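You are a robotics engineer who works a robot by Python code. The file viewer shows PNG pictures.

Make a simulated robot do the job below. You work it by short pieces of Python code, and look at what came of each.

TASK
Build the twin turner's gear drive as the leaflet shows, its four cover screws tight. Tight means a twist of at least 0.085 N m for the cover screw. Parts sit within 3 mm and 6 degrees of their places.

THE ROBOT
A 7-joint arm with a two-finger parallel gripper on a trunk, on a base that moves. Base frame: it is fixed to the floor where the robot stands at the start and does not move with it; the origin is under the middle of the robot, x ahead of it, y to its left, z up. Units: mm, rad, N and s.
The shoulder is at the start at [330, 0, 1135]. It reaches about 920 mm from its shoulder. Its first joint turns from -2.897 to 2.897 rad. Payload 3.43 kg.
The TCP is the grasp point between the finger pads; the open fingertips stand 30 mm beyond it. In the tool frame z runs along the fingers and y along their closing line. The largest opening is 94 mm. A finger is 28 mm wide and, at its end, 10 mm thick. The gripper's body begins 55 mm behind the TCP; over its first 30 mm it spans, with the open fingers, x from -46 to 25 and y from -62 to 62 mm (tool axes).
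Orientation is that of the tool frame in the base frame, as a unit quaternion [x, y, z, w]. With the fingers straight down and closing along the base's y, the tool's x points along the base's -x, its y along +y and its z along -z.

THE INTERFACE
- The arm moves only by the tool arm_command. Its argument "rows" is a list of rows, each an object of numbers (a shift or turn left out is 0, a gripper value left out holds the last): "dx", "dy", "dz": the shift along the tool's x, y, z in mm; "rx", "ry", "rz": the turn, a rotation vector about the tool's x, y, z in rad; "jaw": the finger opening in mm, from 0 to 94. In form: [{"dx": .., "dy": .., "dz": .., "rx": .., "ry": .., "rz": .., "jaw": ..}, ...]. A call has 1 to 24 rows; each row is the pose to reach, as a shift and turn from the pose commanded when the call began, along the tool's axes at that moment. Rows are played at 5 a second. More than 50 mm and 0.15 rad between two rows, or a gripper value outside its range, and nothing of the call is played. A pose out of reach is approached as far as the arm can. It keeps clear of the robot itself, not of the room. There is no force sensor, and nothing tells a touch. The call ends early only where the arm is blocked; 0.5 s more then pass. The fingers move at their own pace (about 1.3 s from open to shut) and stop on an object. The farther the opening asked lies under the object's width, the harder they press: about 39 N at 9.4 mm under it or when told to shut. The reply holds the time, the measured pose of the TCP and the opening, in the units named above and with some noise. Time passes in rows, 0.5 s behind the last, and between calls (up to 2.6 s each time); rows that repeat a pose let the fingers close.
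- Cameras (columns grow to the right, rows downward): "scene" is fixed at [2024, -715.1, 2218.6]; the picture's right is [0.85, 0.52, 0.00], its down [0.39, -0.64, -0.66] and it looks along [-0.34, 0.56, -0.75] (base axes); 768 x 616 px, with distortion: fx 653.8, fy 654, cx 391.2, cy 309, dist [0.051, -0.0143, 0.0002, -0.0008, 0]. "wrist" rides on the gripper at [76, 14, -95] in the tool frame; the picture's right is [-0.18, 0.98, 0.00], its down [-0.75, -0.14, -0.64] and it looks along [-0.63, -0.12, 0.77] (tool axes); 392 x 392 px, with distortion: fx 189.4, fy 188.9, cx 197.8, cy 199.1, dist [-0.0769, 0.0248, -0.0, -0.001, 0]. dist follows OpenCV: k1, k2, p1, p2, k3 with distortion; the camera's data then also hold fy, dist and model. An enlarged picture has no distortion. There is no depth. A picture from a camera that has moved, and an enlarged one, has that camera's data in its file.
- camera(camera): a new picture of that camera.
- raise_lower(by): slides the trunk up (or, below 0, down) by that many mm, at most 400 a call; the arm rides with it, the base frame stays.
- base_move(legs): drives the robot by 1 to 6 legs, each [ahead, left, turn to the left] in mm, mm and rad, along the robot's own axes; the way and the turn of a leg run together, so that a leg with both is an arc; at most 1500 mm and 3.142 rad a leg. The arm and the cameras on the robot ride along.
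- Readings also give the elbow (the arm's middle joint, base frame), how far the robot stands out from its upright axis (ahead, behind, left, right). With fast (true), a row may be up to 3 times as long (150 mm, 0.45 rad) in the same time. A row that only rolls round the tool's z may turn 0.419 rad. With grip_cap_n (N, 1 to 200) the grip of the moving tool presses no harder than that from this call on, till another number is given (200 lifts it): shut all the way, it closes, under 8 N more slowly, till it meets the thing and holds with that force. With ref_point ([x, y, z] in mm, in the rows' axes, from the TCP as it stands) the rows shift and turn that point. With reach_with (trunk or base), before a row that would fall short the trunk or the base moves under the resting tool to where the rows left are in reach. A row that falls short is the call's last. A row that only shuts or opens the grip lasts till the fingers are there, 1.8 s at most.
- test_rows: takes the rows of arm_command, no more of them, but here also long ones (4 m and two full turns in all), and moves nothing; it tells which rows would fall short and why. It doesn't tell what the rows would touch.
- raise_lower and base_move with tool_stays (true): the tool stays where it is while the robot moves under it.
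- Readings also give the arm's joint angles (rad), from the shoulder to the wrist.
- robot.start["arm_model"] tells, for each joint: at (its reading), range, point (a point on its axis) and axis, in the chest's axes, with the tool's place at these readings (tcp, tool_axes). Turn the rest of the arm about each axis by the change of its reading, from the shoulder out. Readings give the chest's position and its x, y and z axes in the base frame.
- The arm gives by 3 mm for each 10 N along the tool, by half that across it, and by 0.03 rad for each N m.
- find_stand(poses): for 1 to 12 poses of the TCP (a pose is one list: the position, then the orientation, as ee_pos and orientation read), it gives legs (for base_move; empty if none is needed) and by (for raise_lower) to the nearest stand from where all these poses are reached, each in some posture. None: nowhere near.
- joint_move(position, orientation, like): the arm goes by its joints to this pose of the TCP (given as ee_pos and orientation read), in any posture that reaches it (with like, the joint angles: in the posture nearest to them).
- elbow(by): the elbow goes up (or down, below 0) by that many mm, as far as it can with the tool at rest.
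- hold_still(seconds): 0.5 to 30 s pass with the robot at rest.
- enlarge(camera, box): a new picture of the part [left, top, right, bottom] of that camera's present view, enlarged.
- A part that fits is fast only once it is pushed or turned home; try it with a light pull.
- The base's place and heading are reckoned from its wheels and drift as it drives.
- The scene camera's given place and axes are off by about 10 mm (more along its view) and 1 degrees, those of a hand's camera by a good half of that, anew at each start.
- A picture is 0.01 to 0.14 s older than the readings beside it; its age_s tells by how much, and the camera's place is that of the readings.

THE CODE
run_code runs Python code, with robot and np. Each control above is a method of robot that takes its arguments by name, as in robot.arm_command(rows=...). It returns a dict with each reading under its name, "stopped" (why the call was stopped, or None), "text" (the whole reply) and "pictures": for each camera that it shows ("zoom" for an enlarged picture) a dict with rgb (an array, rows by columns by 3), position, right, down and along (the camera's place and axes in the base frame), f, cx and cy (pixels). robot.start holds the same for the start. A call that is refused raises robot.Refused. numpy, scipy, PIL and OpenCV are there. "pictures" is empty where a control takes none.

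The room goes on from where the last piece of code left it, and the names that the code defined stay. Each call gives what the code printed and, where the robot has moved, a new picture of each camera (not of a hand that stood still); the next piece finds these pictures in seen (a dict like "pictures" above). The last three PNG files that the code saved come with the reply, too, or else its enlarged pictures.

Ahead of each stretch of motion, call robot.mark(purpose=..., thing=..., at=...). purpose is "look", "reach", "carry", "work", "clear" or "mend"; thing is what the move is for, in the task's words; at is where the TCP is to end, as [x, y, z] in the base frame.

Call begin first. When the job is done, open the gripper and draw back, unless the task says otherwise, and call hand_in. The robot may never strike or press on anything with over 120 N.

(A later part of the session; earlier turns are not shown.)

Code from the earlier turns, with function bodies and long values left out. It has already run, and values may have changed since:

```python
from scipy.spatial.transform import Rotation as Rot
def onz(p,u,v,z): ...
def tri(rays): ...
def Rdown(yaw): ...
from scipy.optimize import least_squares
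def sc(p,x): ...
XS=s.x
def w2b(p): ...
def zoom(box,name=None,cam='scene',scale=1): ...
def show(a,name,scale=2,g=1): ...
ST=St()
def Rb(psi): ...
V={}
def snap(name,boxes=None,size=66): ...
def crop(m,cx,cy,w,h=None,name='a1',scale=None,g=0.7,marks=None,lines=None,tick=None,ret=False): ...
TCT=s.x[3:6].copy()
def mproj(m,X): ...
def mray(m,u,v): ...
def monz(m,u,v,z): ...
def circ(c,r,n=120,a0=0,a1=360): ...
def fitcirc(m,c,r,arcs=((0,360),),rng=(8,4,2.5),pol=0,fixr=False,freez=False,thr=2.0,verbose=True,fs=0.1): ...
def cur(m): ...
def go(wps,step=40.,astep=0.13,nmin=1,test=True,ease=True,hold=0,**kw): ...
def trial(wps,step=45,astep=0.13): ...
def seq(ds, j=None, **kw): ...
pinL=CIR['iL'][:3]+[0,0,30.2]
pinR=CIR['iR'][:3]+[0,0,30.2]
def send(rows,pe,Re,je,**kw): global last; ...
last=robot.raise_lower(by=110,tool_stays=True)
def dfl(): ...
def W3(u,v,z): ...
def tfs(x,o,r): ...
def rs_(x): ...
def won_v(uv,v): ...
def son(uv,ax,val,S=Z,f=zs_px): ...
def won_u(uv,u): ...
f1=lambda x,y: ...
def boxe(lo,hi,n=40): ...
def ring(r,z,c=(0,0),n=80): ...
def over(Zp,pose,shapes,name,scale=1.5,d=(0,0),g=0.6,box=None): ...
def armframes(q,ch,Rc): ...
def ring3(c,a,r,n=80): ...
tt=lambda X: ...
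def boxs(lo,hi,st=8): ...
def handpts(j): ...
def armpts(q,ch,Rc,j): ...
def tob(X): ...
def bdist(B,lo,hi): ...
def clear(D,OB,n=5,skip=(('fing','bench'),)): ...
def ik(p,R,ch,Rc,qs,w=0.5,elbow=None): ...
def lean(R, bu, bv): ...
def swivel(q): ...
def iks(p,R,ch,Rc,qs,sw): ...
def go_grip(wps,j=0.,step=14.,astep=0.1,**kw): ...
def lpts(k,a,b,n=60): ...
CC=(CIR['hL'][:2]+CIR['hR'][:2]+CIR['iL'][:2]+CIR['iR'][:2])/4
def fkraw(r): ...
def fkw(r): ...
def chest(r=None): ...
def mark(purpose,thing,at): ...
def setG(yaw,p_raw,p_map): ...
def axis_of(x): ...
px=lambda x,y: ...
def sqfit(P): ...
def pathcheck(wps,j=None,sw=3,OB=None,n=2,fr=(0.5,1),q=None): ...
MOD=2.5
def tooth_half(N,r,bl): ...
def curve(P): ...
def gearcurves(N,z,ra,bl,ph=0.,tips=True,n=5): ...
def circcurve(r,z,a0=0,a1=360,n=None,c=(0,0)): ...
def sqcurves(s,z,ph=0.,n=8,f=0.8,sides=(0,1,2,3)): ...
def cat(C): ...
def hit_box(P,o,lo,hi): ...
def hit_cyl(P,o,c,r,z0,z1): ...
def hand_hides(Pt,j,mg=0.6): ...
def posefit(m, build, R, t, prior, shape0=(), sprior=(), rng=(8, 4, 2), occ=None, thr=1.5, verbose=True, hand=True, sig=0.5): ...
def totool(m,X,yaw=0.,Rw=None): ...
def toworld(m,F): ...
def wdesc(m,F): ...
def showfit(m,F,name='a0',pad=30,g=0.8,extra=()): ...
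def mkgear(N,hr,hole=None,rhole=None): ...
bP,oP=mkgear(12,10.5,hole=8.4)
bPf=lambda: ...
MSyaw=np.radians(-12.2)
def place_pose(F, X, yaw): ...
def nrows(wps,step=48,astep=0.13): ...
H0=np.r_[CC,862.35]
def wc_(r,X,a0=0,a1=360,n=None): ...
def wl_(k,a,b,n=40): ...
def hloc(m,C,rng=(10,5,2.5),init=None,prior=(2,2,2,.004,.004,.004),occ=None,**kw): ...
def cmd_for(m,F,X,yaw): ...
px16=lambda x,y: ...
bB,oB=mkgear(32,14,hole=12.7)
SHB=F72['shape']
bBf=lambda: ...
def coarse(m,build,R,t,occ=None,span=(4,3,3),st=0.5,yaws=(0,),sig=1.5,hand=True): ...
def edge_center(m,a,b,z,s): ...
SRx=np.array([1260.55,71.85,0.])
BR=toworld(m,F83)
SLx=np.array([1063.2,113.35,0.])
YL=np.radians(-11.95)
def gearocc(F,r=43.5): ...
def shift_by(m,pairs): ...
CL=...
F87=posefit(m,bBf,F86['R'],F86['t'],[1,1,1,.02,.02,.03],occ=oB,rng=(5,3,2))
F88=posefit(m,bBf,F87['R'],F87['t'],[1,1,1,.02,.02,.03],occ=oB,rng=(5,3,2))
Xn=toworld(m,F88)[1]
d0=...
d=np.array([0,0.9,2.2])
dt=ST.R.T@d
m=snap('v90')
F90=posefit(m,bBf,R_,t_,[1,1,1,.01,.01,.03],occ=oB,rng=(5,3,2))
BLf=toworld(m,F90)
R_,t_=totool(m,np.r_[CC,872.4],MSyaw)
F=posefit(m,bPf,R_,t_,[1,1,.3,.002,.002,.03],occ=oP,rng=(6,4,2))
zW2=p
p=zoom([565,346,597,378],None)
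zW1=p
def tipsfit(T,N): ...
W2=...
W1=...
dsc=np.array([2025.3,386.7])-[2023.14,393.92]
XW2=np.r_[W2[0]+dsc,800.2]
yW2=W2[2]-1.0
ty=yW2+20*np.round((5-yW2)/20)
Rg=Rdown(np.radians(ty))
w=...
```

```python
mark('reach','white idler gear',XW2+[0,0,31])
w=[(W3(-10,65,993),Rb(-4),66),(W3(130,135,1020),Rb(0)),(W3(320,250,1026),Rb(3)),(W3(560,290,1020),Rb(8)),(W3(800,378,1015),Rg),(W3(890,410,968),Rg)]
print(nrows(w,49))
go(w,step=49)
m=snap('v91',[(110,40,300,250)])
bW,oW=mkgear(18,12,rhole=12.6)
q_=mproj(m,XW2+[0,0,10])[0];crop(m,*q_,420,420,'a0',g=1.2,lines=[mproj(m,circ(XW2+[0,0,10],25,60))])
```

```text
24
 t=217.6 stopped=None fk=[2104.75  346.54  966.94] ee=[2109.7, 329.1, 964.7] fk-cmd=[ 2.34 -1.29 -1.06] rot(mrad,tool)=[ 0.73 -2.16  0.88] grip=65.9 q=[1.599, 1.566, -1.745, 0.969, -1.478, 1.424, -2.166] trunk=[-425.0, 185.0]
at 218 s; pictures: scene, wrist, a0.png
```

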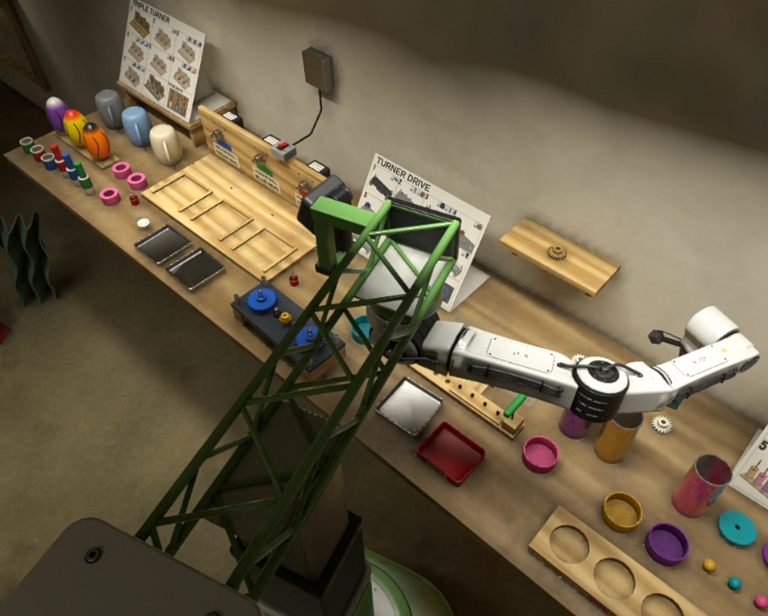

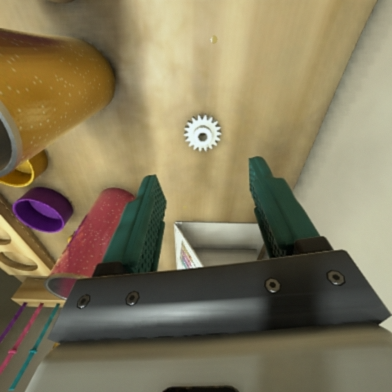

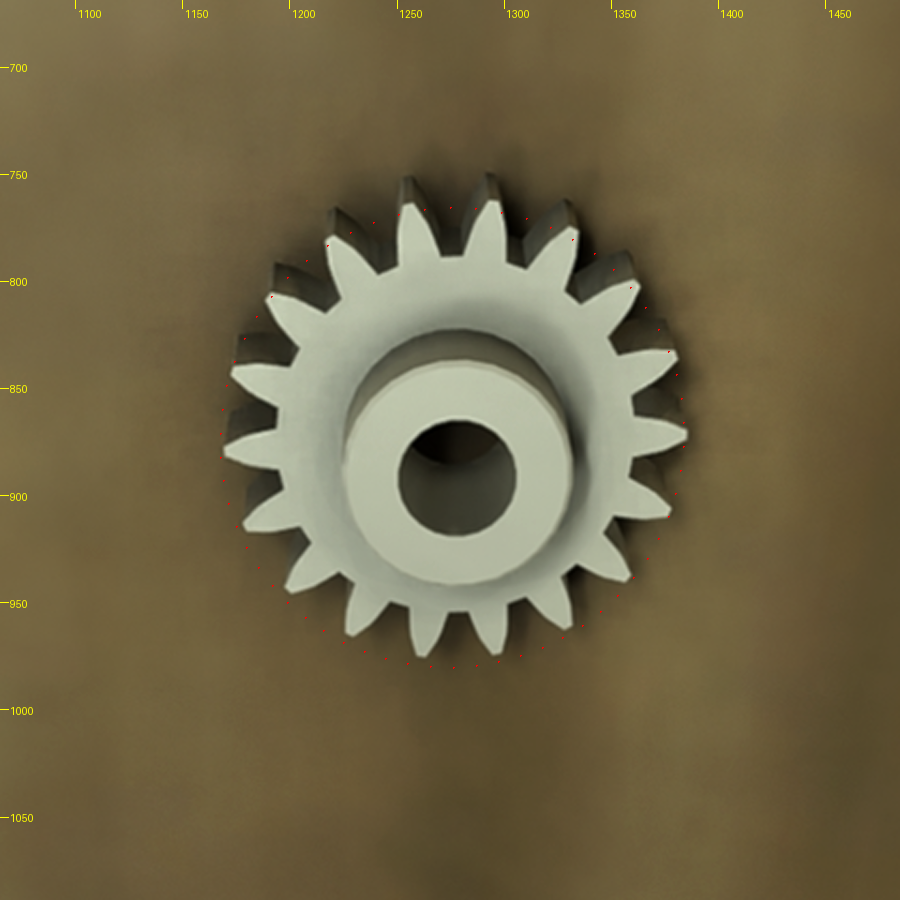

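```python
SW0=[25,0.7,12,20,12.6,10];bWf=lambda:bW(*SW0)
R_,t_=totool(m,XW2,np.radians(yW2));R_,t_=coarse(m,bWf,R_,t_,oW,span=(2,2,0),yaws=np.radians([-2,-1,0,1,2]))
F91=posefit(m,bW,R_,t_,[2,2,1,.003,.003,.03],SW0,[.05,.2,.5,.5,.5,.02],occ=oW,rng=(5,3,2));print(wdesc(m,F91))
Rw,Xw=toworld(m,F91);y0=np.arctan2(Rw[1,0],Rw[0,0]);Xw[2]=800.2
P=Xw+[0,0,48];print(P)
go([(P+[-2,-1,45],Rdown(y0)),(P+[-0.5,0.5,1],Rdown(y0),None,20)],step=35)
m=snap('v92',[(120,90,290,260)])
SW0=list(F91['shape']);R_,t_=totool(m,Xw,y0);R_,t_=coarse(m,bWf,R_,t_,oW,span=(4,4,3))
F92=posefit(m,bW,R_,t_,[2,2,3,.003,.003,.03],SW0,[.02,.2,.3,.5,.3,.02],occ=oW,rng=(5,3,2));print(wdesc(m,F92));showfit(m,F92,g=1.1)
```

```text
posefit v91 t [-10.33  -0.34 168.03] drot deg [-0.03  0.15 -0.13] shape [25.08  0.53 12.03 20.38 12.32 10.  ] n 336/357/358 rms 0.32
(array([2115.45,  346.78,  798.93]), 'yaw 4.67', 'tilt', array([0.14, 0.04]))
[2115.45  346.78  848.2 ]
 t=219.2 stopped=None fk=[2117.42  346.41  849.28] ee=[2120.8, 328.8, 847.6] fk-cmd=[ 2.47 -0.88  0.08] rot(mrad,tool)=[ 0.76 -3.34  3.22] grip=65.9 q=[1.522, 1.386, -1.803, 0.756, -1.534, 1.276, -2.292] trunk=[-419.0, 191.0]
posefit v92 t [ 1.06 -0.1  48.64] drot deg [-0.02 -0.06 -0.05] shape [25.1   0.57 12.1  20.43 12.45 10.  ] n 335/340/358 rms 0.37
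(array([2116.53,  346.2 ,  800.63]), 'yaw 4.63', 'tilt', array([-0.06,  0.02]))
at 219 s; pictures: scene, wrist, a0.png
```

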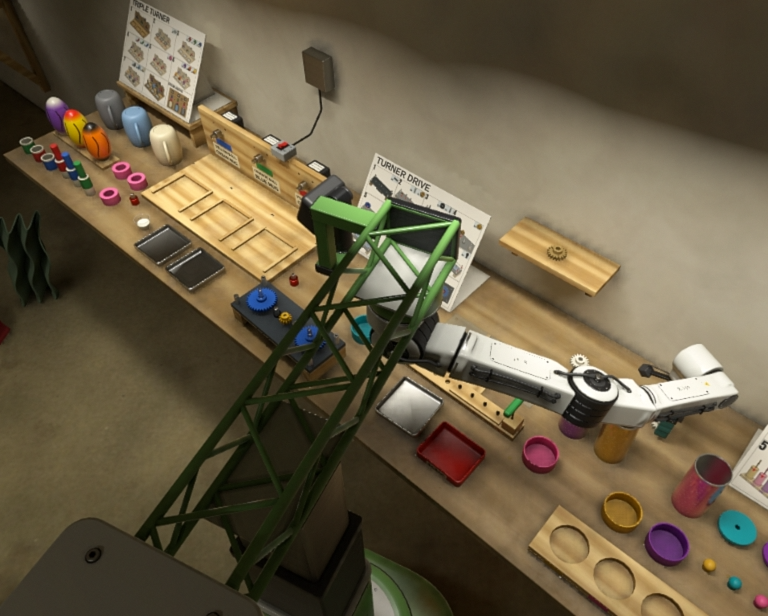

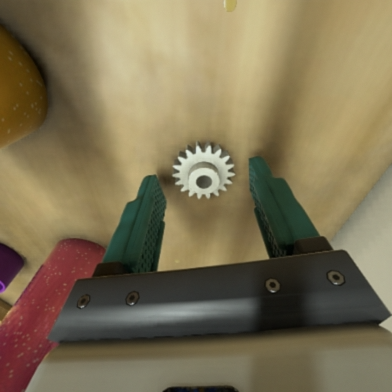

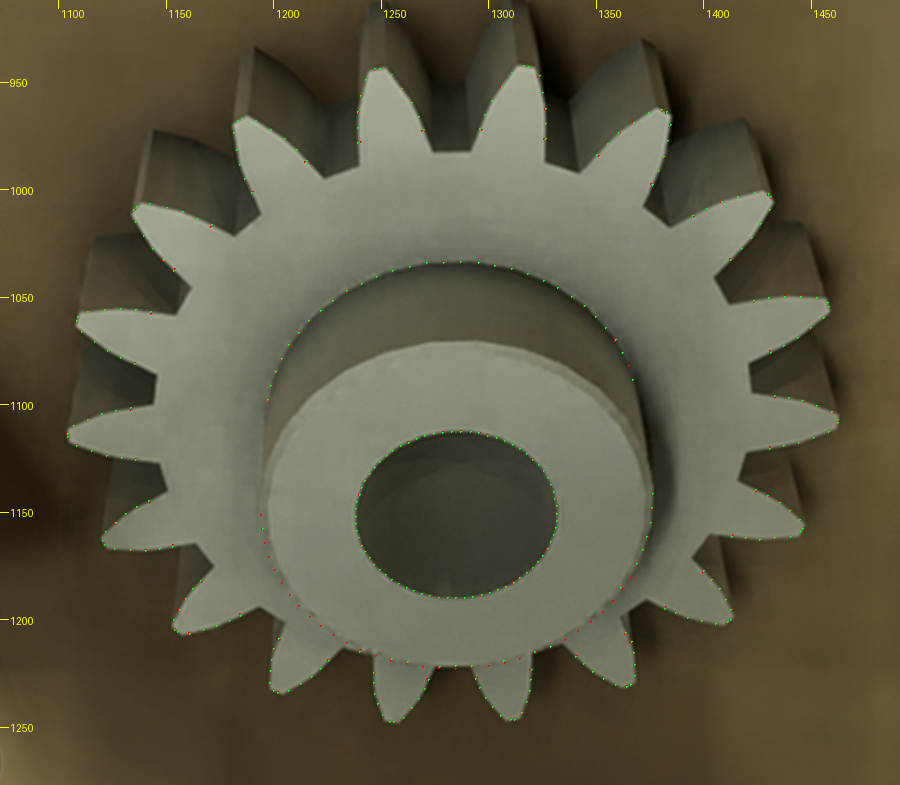

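```python
SW0=list(F92['shape'])
d=F92['t']-[0,0,32.0]
seq([d*[1,1,0.45],d*[1,1,0.85],d],j=0)
m=snap('v93',[(120,100,290,260)])
R_,t_=coarse(m,bWf,F92['R'],np.array([0,0,31.3]),oW,span=(3,1,3))
F93=posefit(m,bWf,R_,t_,[3,3,2,.01,.01,.03],occ=oW,rng=(5,3,2));print(wdesc(m,F93));showfit(m,F93,pad=60,g=1.1)
# pin tops from several located views
for vn in ['v64','v69','v70','v71','v90']:
    try:
        c,r_,E=fitcirc(V[vn],np.r_[pinL[:2],892.3],4.45,rng=(6,3,2),verbose=False);print(vn,'pinL',c.round(2),round(r_,2),len(E))
    except Exception as e: print(vn,e)
print('tri',tri([mray(V[vn],*mproj(V[vn],fitcirc(V[vn],np.r_[pinL[:2],892.3],4.45,rng=(6,3,2),verbose=False)[0])[0]) for vn in ['v64','v69','v71','v90']]))
print('triR',tri([mray(V[vn],*mproj(V[vn],fitcirc(V[vn],np.r_[pinR[:2],892.3],4.45,rng=(6,3,2),verbose=False)[0])[0]) for vn in ['v74','v79','v82','v83','v90']]))
```

```text
t=221.2 stopped=None fk=[2114.23  347.19  831.2 ] ee=[2119.0, 330.4, 830.4] fk-cmd=[ 0.33  0.09 -1.36] rot(mrad,tool)=[-1.66 -1.87  3.22] grip=47.7 q=[1.511, 1.358, -1.81, 0.733, -1.539, 1.251, -2.3] trunk=[-419.0, 191.0]
posefit v93 t [-1.1  -0.06 30.9 ] drot deg [-0.11 -0.06 -0.04] shape [] n 301/311/330 rms 0.36
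(array([2115.38,  347.27,  800.29]), 'yaw 4.59', 'tilt', array([-0.03, -0.01]))
v64 pinL [1124.25  100.49  892.3 ] 4.43 93
v69 pinL [1124.31  100.49  892.3 ] 4.25 100
v70 pinL [1124.26  100.53  892.3 ] 4.27 104
v71 pinL [1124.41  100.21  892.3 ] 4.31 106
v90 pinL [1124.86  100.39  892.3 ] 4.82 96
tri (array([1124.11,  100.54,  893.13]), [np.float64(0.04364145944326384), np.float64(0.086608693215308), np.float64(0.18156404814189062), np.float64(0.09555702272670669)])
triR (array([1198.86,   85.14,  893.23]), [np.float64(0.030407030691830414), np.float64(0.07918002610593511), np.float64(0.20653017482692274), np.float64(0.06906681760525711), np.float64(0.10252917461427412)])
at 221 s; pictures: scene, wrist, a0.png
```

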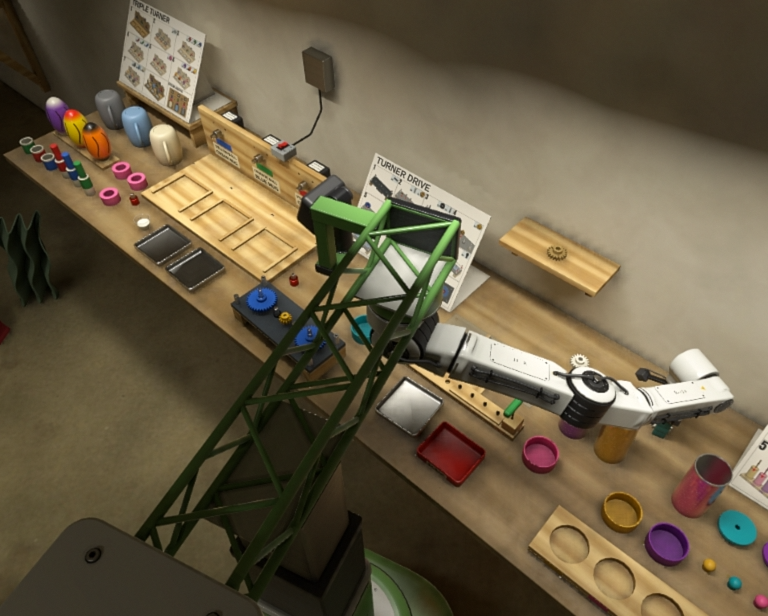

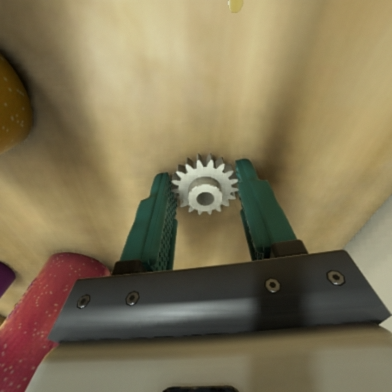

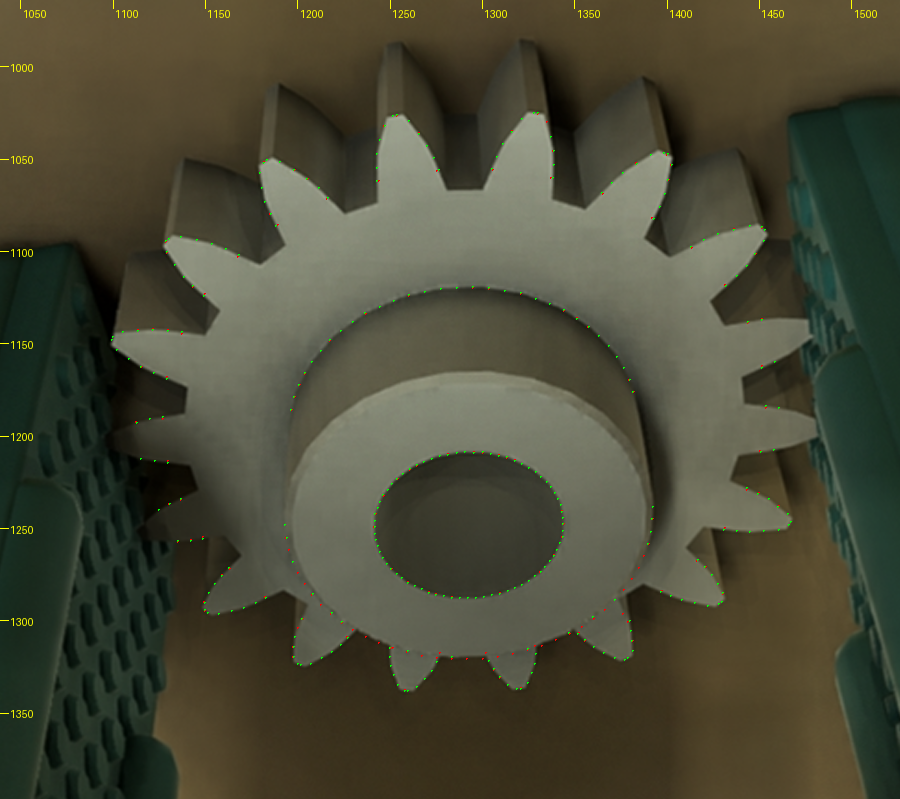

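```python
from scipy.spatial import cKDTree
def gearpoly(N,ra,bl,c,yaw,n=25):
    rp=MOD*N/2;rr=rp-1.25*MOD;r=np.linspace(rr,ra,n);h=tooth_half(N,r,bl);P=[]
    for k in range(N):
        a=yaw+2*np.pi*k/N;t=np.r_[a-h,a+np.linspace(-1,1,6)*h[-1],(a+h)[::-1]];R_=np.r_[r,np.full(6,ra),r[::-1]];P.append(np.c_[R_*np.cos(t),R_*np.sin(t)])
    return np.vstack(P)+np.array(c[:2])
def inside(P,N,ra,bl,c,yaw):
    d=P-np.array(c[:2]);r=np.hypot(*d.T);a=(np.arctan2(d[:,1],d[:,0])-yaw+np.pi/N)%(2*np.pi/N)-np.pi/N
    return (r<MOD*N/2-1.25*MOD)|((r<ra)&(np.abs(a)<tooth_half(N,r,bl)))
def gap(A,B):
    Pa,Pb=gearpoly(*A),gearpoly(*B);d=cKDTree(Pb).query(Pa)[0];i=inside(Pa,*B)
    return -d[i].max() if i.any() else d.min()
PL=np.array([1124.15,100.5,893.0]);PR=np.array([1198.9,85.1,893.1])
gP=(12,17.5,0.62,(1161.2,92.35),np.radians(-12.16));gBL=(32,42.5,0.72,BLf[1],np.arctan2(BLf[0][1,0],BLf[0][0,0]));gBR=(32,42.5,0.72,BR[1],np.arctan2(BR[0][1,0],BR[0][0,0]))
for y in np.arange(-25,-18.9,0.5):
    gW=(18,25.05,0.6,PL,np.radians(y));gW2=(18,25.05,0.6,PR,np.radians(y));print(y,'L',round(gap(gW,gP),2),round(gap(gW,gBL),2),'R',round(gap(gW2,gP),2),round(gap(gW2,gBR),2))
```

```text
-25.0 L -0.17 -1.63 R -0.93 -0.9
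-24.5 L 0.05 -1.46 R -0.74 -0.72
-24.0 L 0.23 -1.28 R -0.56 -0.54
-23.5 L 0.4 -1.09 R -0.39 -0.35
-23.0 L 0.57 -0.91 R -0.2 -0.2
-22.5 L 0.7 -0.73 R -0.03 0.02
-22.0 L 0.52 -0.54 R 0.19 0.23
-21.5 L 0.35 -0.36 R 0.38 0.39
-21.0 L 0.17 -0.17 R 0.55 0.58
-20.5 L -0.04 0.05 R 0.73 0.43
-20.0 L -0.22 0.2 R 0.89 0.25
-19.5 L -0.42 0.39 R 0.71 0.07
-19.0 L -0.59 0.3 R 0.52 -0.16
at 221 s; pictures: none, as the robot has not moved
```

```python
YWL=np.radians(-0.5)
ph_,Rh=place_pose(F93,PL+[0,0,7],YWL)
mark('carry','white idler gear',ph_-[0,0,28])
w1=[(ST.p+[0,0,18],None,None,12),(W3(897,412,940),None,None,30),(W3(870,400,1005),None,None,35),(W3(790,372,1022),None,None,40)]
go(w1)
assert last['grip_width']>45
w2=[(W3(560,290,1024),Rb(12)),(W3(320,252,1030),Rb(10)),(W3(130,135,1022),Rh),(W3(-10,25,975),Rh),(ph_+[1.5,0,12],Rh,None,30),(ph_+[1.5,0,1],Rh,None,15)]
print(nrows(w2,45))
go(w2,step=45)
assert last['grip_width']>45
m=snap('v94');show(m['rgb'],'a0',0.5,0.7)
```

```text
t=223.6 stopped=None fk=[1998.36  327.33 1020.73] ee=[2002.2, 313.2, 1019.8] fk-cmd=[ 0.89  0.29 -1.27] rot(mrad,tool)=[-0.24 -1.31  1.89] grip=47.7 q=[1.738, 1.682, -1.705, 1.468, -1.447, 1.449, -1.829] trunk=[-419.0, 191.0]
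24
 t=228.9 stopped=None fk=[1122.83   99.35  932.08] ee=[1122.5, 104.0, 931.7] fk-cmd=[-1.67 -1.17  0.17] rot(mrad,tool)=[-3.67  2.55  2.57] grip=47.7 q=[-0.415, 1.58, -1.822, 1.607, -1.576, 1.321, 0.571] trunk=[-419.0, 191.0]
at 229 s; pictures: scene, wrist, a0.png
```

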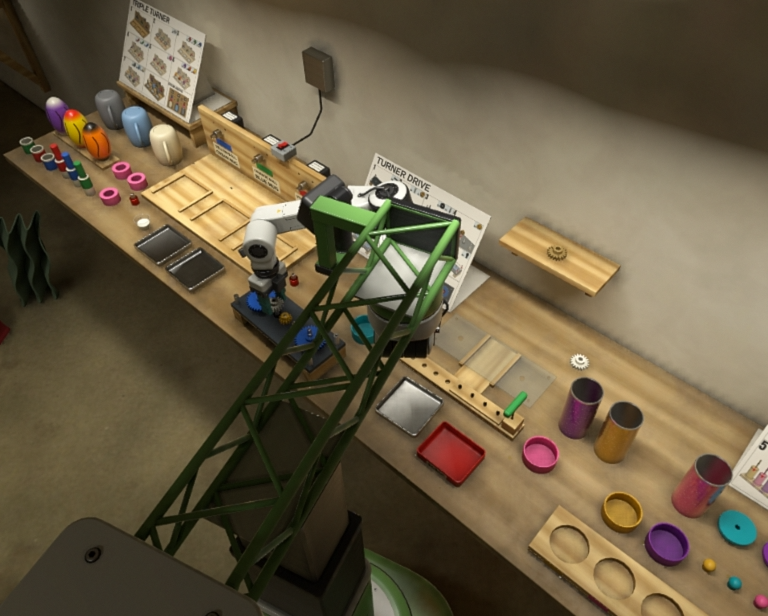

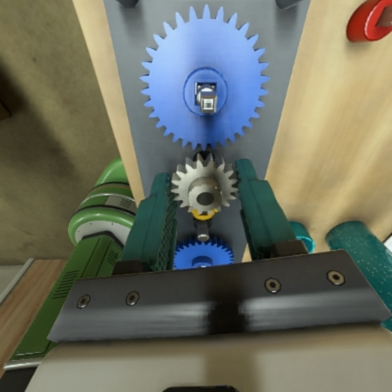

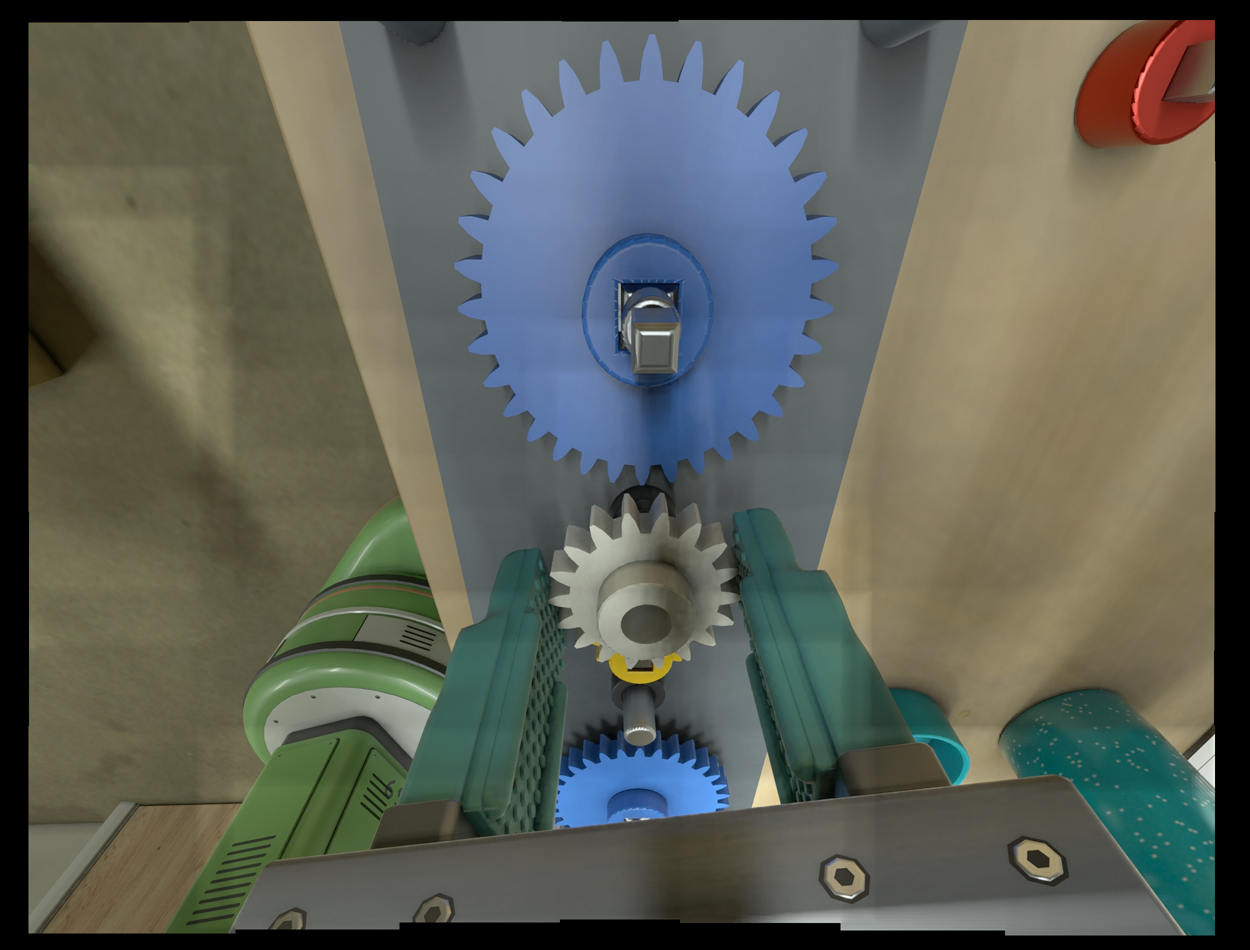

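```python
def placed(N,sh,RX): return [(P@RX[0].T+RX[1]-H0,T@RX[0].T) for P,T in gearcurves(N,10,sh[0],sh[1],n=3)]
def heldocc(F,r,m,z0=-1,z1=20):
    def occ(P,o):
        p,R=cur(m);Pt=P@R;return hit_cyl((Pt-F['t'])@F['R'],(TCT-F['t'])@F['R'],(0,0),r,z0,z1)
    return occ
m=V['v94'];m['tool']=(m['fk'][0]+[-2.3,0.4,0.8],m['fk'][1])
R_,t_=totool(m,BLf[1],Rw=BLf[0]);R_,t_=coarse(m,bBf,R_,t_,oB,span=(2.5,2.5,1));dsh=BLf[1]-(cur(m)[0]+cur(m)[1]@t_);m['tool']=(m['tool'][0]+dsh,m['tool'][1]);print(dsh)
F94=posefit(m,bWf,F93['R'],F93['t'],[1,1,1,.01,.01,.03],occ=oW,rng=(5,3,2))
C94=wl_('eF',-190,-60)+wl_('eB',-230,-100)+placed(32,SHB,BLf)+wc_(4.45,PR,n=20)
FH=hloc(m,C94,rng=(6,3,2),occ=heldocc(F94,26,m))
print(wdesc(m,F94),toworld(m,F94)[1]-PL)
crop(m,1300,800,1400,1550,'a1',g=0.7,lines=[FH['uv'],FH['e'],F94['uv'],mproj(m,circ(np.r_[PL[:2],862.4],11,60)),mproj(m,circ(np.r_[PL[:2],872.3],7.1,60))],scale=0.8)
```

```text
[ 1.01  0.49 -1.  ]
posefit v94 t [-1.11 -0.07 30.87] drot deg [-0.09  0.03 -0.04] shape [] n 298/308/330 rms 0.40
posefit v94 t [ 0.22  0.02 -0.32] drot deg [ 0.16 -0.03 -0.07] shape [] n 334/342/350 rms 0.32
  tool [1121.76  100.23  931.56] tool-fk [-1.07  0.87 -0.52] tool-cmd [-2.75 -0.3  -0.34] rot-fk deg [-0.16  0.03  0.07]
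(array([1122.82,  100.22,  900.69]), 'yaw -0.62', 'tilt', array([0.2 , 0.04])) [-1.33 -0.28  7.69]
at 229 s; pictures: a1.png
```

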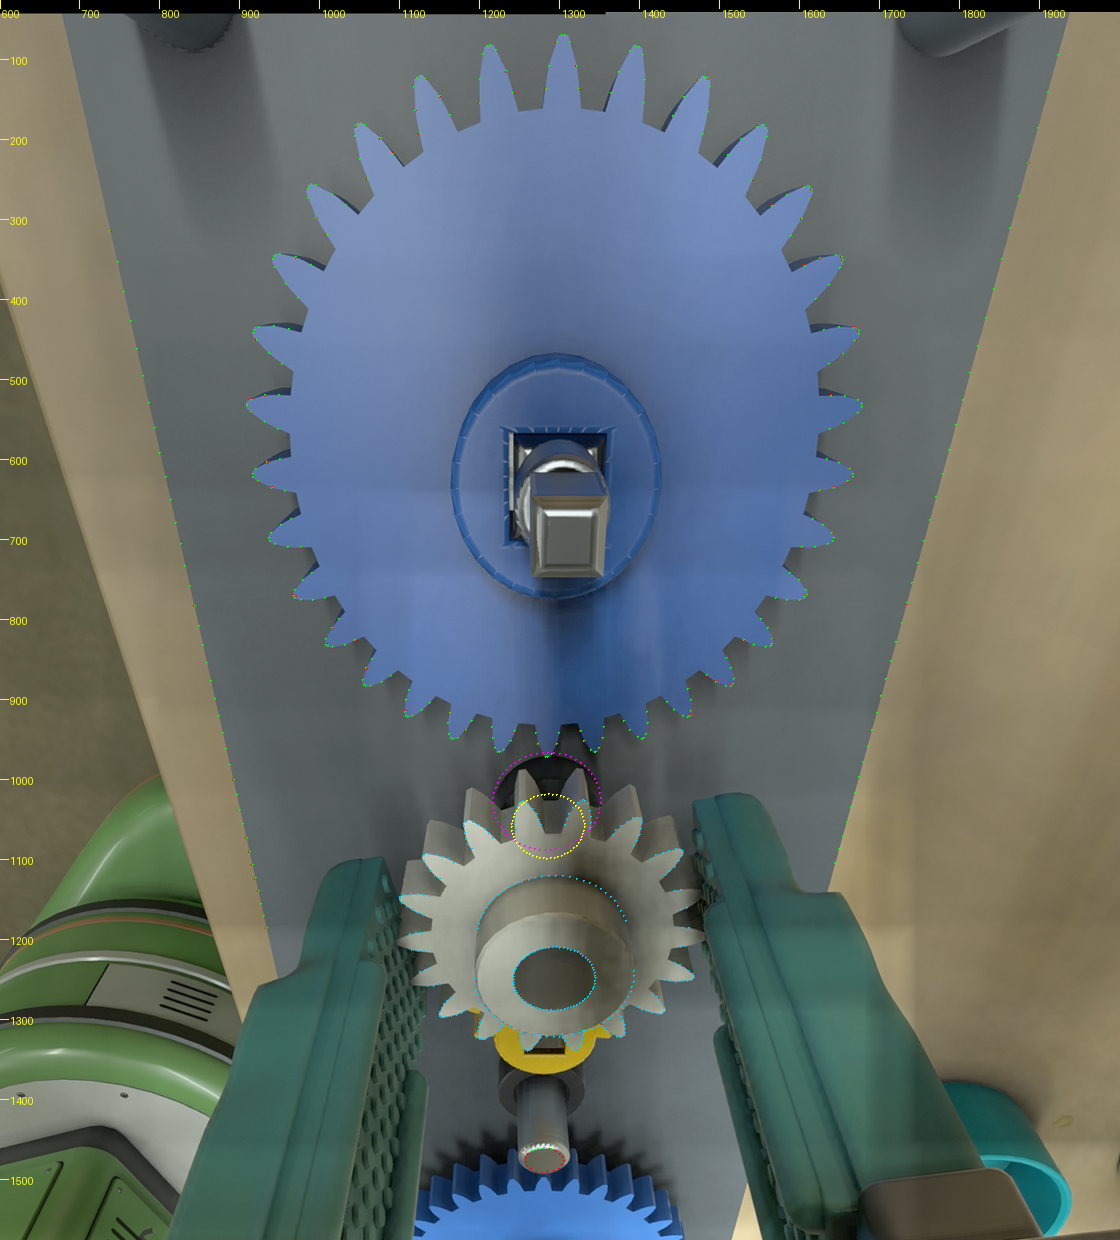

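```python
PLt=np.r_[PL[:2]+[0,-0.2],0]
pc,Rcm=cmd_for(m,F94,PLt+[0,0,885.5],YWL)
go([(pc+[0,0,11],Rcm,None,2.5),(pc,Rcm)],step=3.5)
d0=dfl()
m=snap('v95')
m['tool']=(m['fk'][0]+V['v94']['tool'][0]-V['v94']['fk'][0],V['v94']['tool'][1]@V['v94']['fk'][1].T@m['fk'][1])
F95=posefit(m,bWf,F94['R'],F94['t'],[1,1,1,.01,.01,.03],occ=oW,rng=(5,3,2))
R_,t_=totool(m,BLf[1],Rw=BLf[0]);R_,t_=coarse(m,bBf,R_,t_,oB,span=(2,2,1));dsh=BLf[1]-(cur(m)[0]+cur(m)[1]@t_);m['tool']=(m['tool'][0]+dsh,m['tool'][1])
FH=hloc(m,C94,rng=(6,3,2),occ=heldocc(F95,26,m))
print(wdesc(m,F95),toworld(m,F95)[1]-PL)
Rw,Xw=toworld(m,F95);gW=(18,25.05,0.6,Xw,np.arctan2(Rw[1,0],Rw[0,0]));print('gaps',gap(gW,gP),gap(gW,gBL))
crop(m,1290,1180,480,480,'a1',g=0.9,lines=[FH['uv'],F95['uv']])
```

```text
t=230.2 stopped=None fk=[1125.41   99.67  915.41] ee=[1124.8, 103.9, 915.3] fk-cmd=[-0.32 -0.92 -1.3 ] rot(mrad,tool)=[-1.78  6.21  2.56] grip=47.7 q=[-0.414, 1.557, -1.843, 1.604, -1.599, 1.3, 0.571] trunk=[-419.0, 191.0]
posefit v95 t [-1.11 -0.08 30.88] drot deg [0.   0.01 0.  ] shape [] n 305/309/330 rms 0.42
posefit v95 t [-0.21  0.22 -0.08] drot deg [0.01 0.07 0.1 ] shape [] n 285/291/301 rms 0.33
  tool [1124.63  101.32  914.82] tool-fk [-0.78  1.65 -0.6 ] tool-cmd [-1.1   0.74 -1.89] rot-fk deg [-0.18 -0.05 -0.03]
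(array([1125.72,  101.26,  883.94]), 'yaw -0.59', 'tilt', array([0.15, 0.12])) [ 1.57  0.76 -9.06]
gaps -1.5101365567821816 -0.5116361488946891
at 230 s; pictures: scene, wrist, a1.png
```

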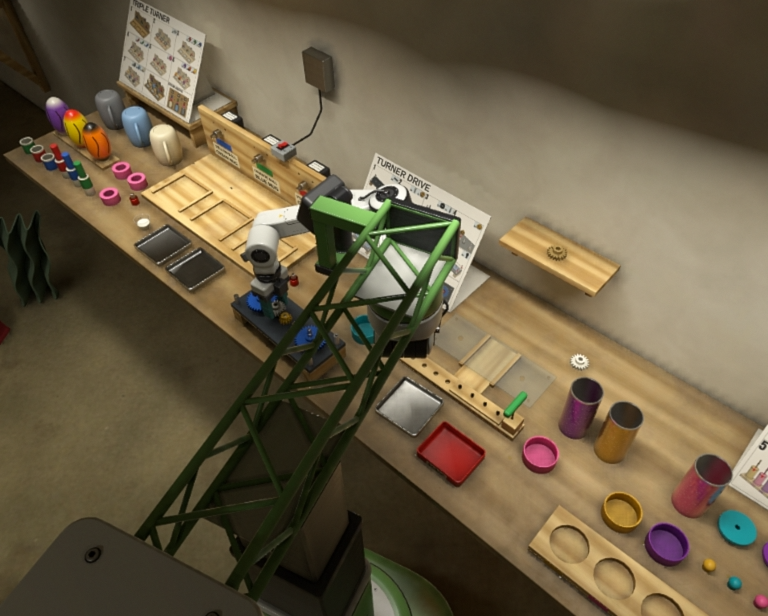

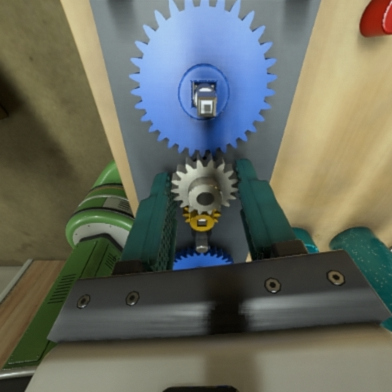

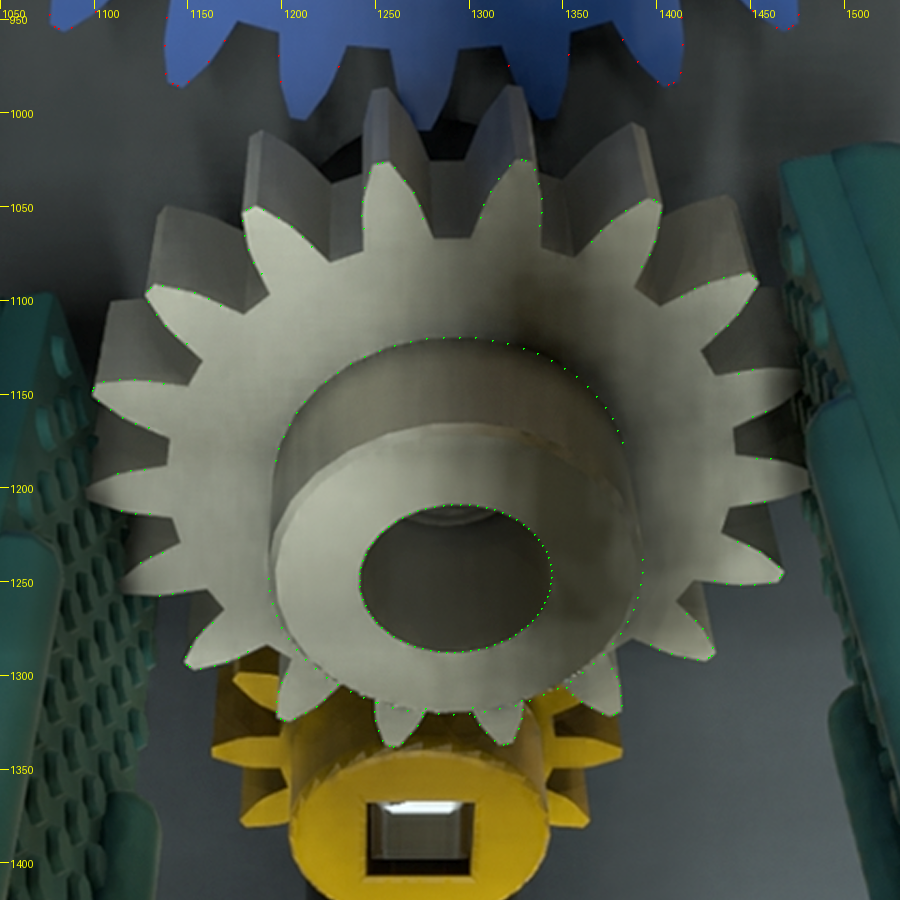

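```python
def occ2(*fs): return lambda P,o:np.any([f(P,o) for f in fs],0)
def behind(Fh,Rp,tp,r=26):
    return lambda P,o:hit_cyl((P@Rp.T+tp-Fh['t'])@Fh['R'],(TCT-Fh['t'])@Fh['R'],(0,0),r,-0.5,10.5)|hit_cyl((P@Rp.T+tp-Fh['t'])@Fh['R'],(TCT-Fh['t'])@Fh['R'],(0,0),12.5,0,20.5)
m=V['v95']
R_,t_=totool(m,np.r_[gP[3],872.4],gP[4]);oc=occ2(oP,behind(F95,R_,t_));R_,t_=coarse(m,bPf,R_,t_,oc,span=(3,3,0))
Fp=posefit(m,bPf,R_,t_,[2,2,.2,.002,.002,.03],occ=oc,rng=(4,2));print('pinion',wdesc(m,Fp))
R_,t_=totool(m,BLf[1],Rw=BLf[0]);Fb=posefit(m,bBf,R_,t_,[2,2,2,.01,.01,.03],occ=occ2(oB,behind(F95,R_,t_)),rng=(4,2));print('blueL',wdesc(m,Fb))
c,r_,E=fitcirc(m,PR,4.45,rng=(6,3,2))
crop(m,1280,1380,300,400,'a1',g=0.7,lines=[Fp['uv'],mproj(m,circ(PR,4.45,30)),mproj(m,circ(PL,4.45,30)),mproj(m,circ(PL-[0,0,2],6,30))],scale=3)
crop(m,1290,1220,130,110,'a2',g=0.5,lines=[mproj(m,circ(PL,4.45,60)),mproj(m,circ(PL-[0,0,2],6,60))])
print(np.round([V[k]['tool'][0]-V[k]['fk'][0] for k in ['v64','v69','v70','v71','v74','v79','v80','v83','v86','v90','v94','v95']],2))
```

```text
posefit v95 t [-37.31  -8.68  42.44] drot deg [ 0.08  0.04 -1.13] shape [] n 93/95/116 rms 0.43
pinion (array([1161.82,   92.26,  872.35]), 'yaw -13.29', 'tilt', array([ 0.02, -0.08]))
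posefit v95 t [61.39 10.16 42.73] drot deg [ 0.05 -0.06 -0.01] shape [] n 372/385/409 rms 0.43
blueL (array([1063.34,  112.22,  872.14]), 'yaw -11.79', 'tilt', array([-0.08,  0.14]))
circle v95 [1199.02   85.07  893.1 ] d=9.75 n 92 / 112 rms 0.109
[[-0.2   0.46  0.13]
 [-2.39  0.15  1.21]
 [-2.11 -0.94  0.92]
 [-2.25 -0.15  1.79]
 [-0.37 -0.54  0.18]
 [-1.13  0.91  0.61]
 [-1.04  0.86  0.56]
 [-1.51  0.93  0.97]
 [-2.8   1.49  0.86]
 [-2.52  0.34  0.5 ]
 [-1.07  0.87 -0.52]
 [-0.78  1.65 -0.6 ]]
at 230 s; pictures: a1.png, a2.png
```

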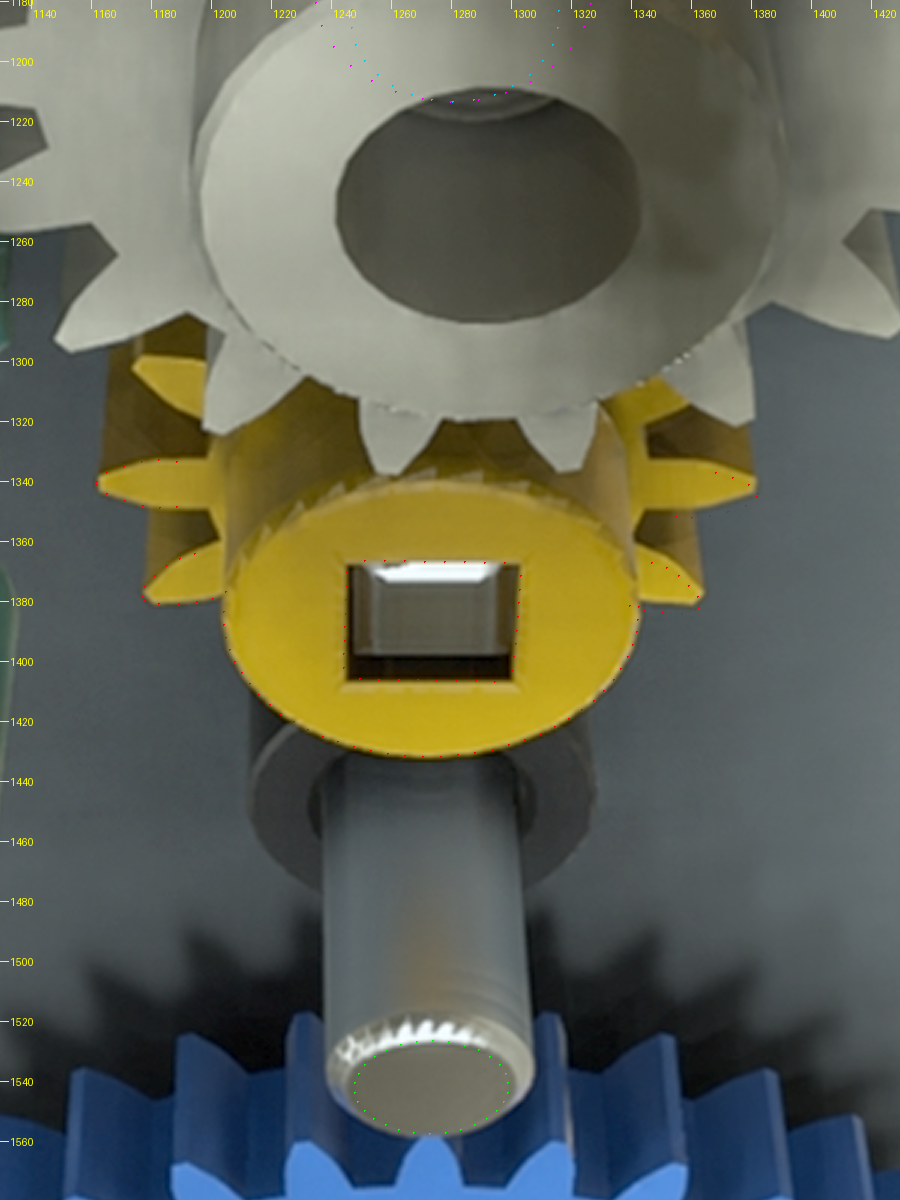

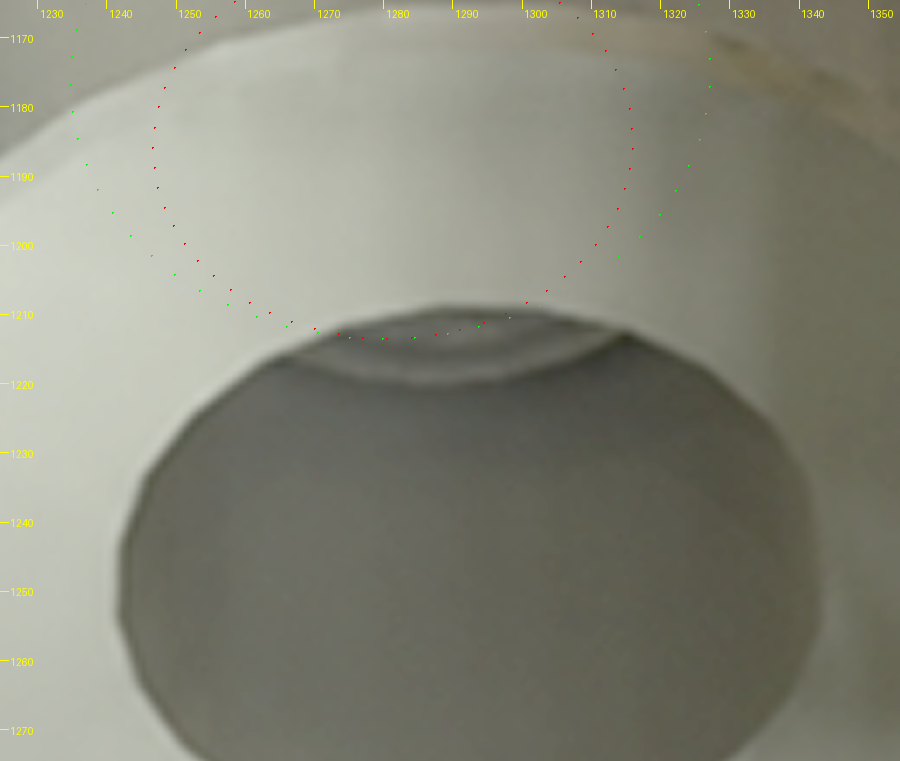

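```python
def relocW(m,prev,Fprev,C=None):
    m['tool']=(m['fk'][0]+V[prev]['tool'][0]-V[prev]['fk'][0],V[prev]['tool'][1]@V[prev]['fk'][1].T@m['fk'][1])
    F=posefit(m,bWf,Fprev['R'],Fprev['t'],[1,1,1,.01,.01,.03],occ=oW,rng=(5,3,2))
    R_,t_=totool(m,BLf[1],Rw=BLf[0]);R_,t_=coarse(m,bBf,R_,t_,oB,span=(2,2,1));dsh=BLf[1]-(cur(m)[0]+cur(m)[1]@t_);m['tool']=(m['tool'][0]+dsh,m['tool'][1])
    FH=hloc(m,C or C94,rng=(6,3,2),occ=heldocc(F,26,m))
    Rw,Xw=toworld(m,F);gW=(18,25.05,0.6,Xw,np.arctan2(Rw[1,0],Rw[0,0]));print(wdesc(m,F),Xw-PL,'gaps',round(gap(gW,gP),2),round(gap(gW,gBL),2))
    crop(m,1290,1180,480,480,'a1',g=0.9,lines=[FH['uv'],F['uv']]);return F
go((ST.p+[-1.4,-1.05,-0.3],None),nmin=2,ease=False)
d0=dfl()
m=snap('v96');F96=relocW(m,'v95',F95)
```

```text
t=231.0 stopped=None fk=[1124.51   99.04  915.5 ] ee=[1124.5, 103.8, 914.9] fk-cmd=[ 0.18 -0.5  -0.91] rot(mrad,tool)=[-3.8   5.13  4.72] grip=47.7 q=[-0.419, 1.557, -1.843, 1.6, -1.599, 1.302, 0.574] trunk=[-419.0, 191.0]
posefit v96 t [-1.11 -0.07 30.87] drot deg [ 0. -0. -0.] shape [] n 296/308/330 rms 0.40
posefit v96 t [ 0.18 -0.01 -0.14] drot deg [-0.04 -0.02 -0.1 ] shape [] n 288/293/303 rms 0.35
  tool [1123.91  100.19  914.76] tool-fk [-0.61  1.16 -0.74] tool-cmd [-0.43  0.66 -1.65] rot-fk deg [-0.13 -0.03  0.07]
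(array([1125.02,  100.23,  883.89]), 'yaw -0.62', 'tilt', array([ 0.1 , -0.04])) [ 0.87 -0.27 -9.11] gaps -0.25 0.37
at 231 s; pictures: scene, wrist, a1.png
```

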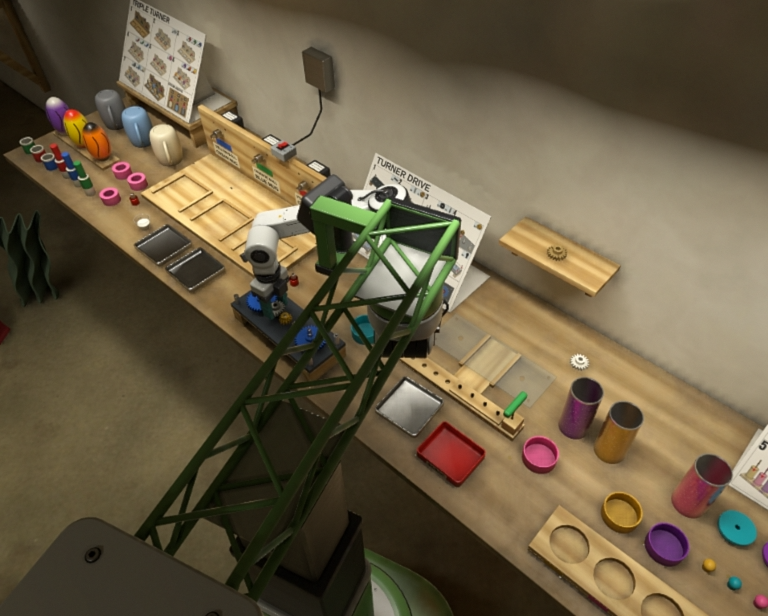

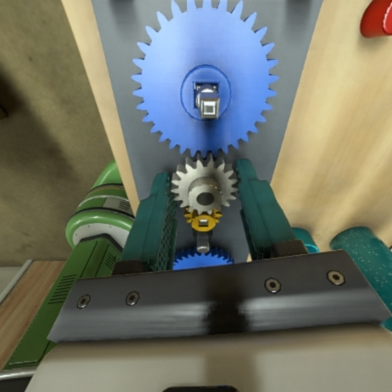

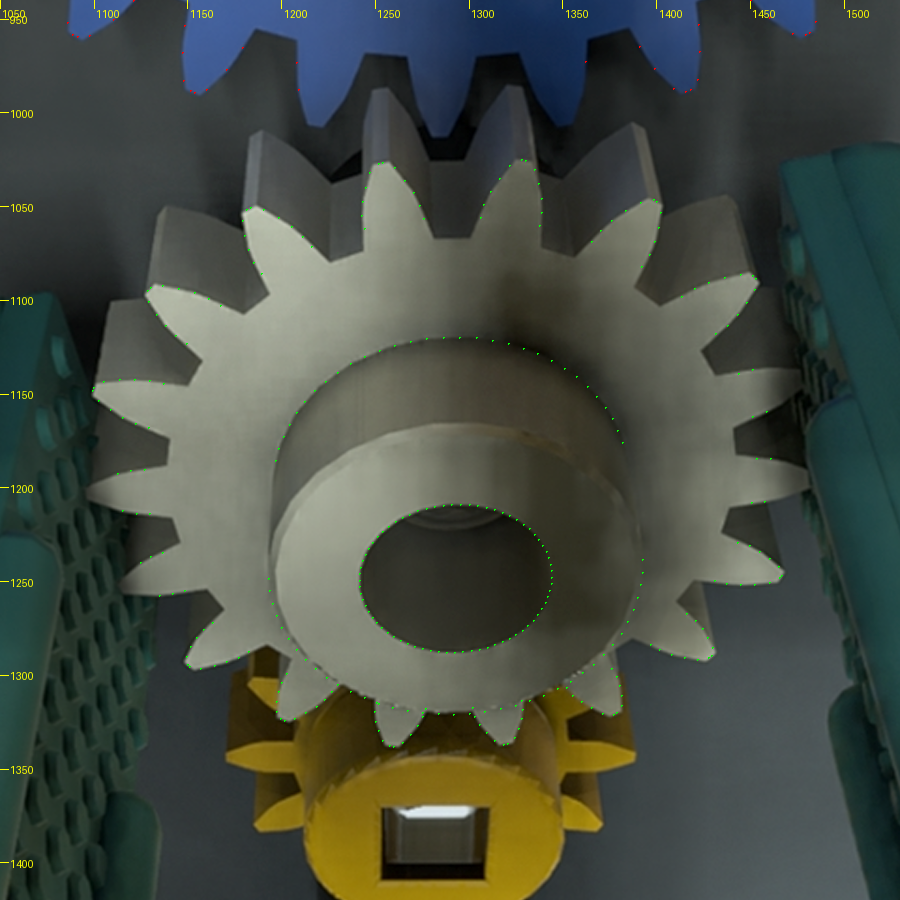

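```python
Rz_=lambda deg:Rot.from_euler('z',np.radians(deg)).as_matrix()
R1=Rz_(-0.35)@ST.R;p1=ST.p+[-0.6,-0.1,0]
go([(p1+[0,0,-0.5],R1,None,0.9),(p1+[0,0,-5.5],R1)],step=1.6,ease=False)
print(dfl()-d0)
m=snap('v97');F97=relocW(m,'v96',F96)
```

```text
t=232.2 stopped=None fk=[1124.18   98.63  911.02] ee=[1124.0, 102.9, 910.4] fk-cmd=[ 0.45 -0.81  0.11] rot(mrad,tool)=[-2.92  4.69 -3.35] grip=47.7 q=[-0.421, 1.55, -1.848, 1.595, -1.604, 1.297, 0.571] trunk=[-419.0, 191.0]
[-0.28 -0.3  -1.02]
posefit v97 t [-1.11 -0.07 30.87] drot deg [0.02 0.   0.01] shape [] n 299/307/330 rms 0.41
posefit v97 t [0.08 0.   0.06] drot deg [ 0.02 -0.04  0.09] shape [] n 288/291/301 rms 0.36
  tool [1123.15   99.78  910.34] tool-fk [-1.03  1.16 -0.68] tool-cmd [-0.58  0.35 -0.57] rot-fk deg [-0.15  0.01 -0.02]
(array([1124.26,   99.78,  879.47]), 'yaw -0.59', 'tilt', array([0.12, 0.01])) [  0.11  -0.72 -13.53] gaps 0.54 0.32
at 232 s; pictures: scene, wrist, a1.png
```

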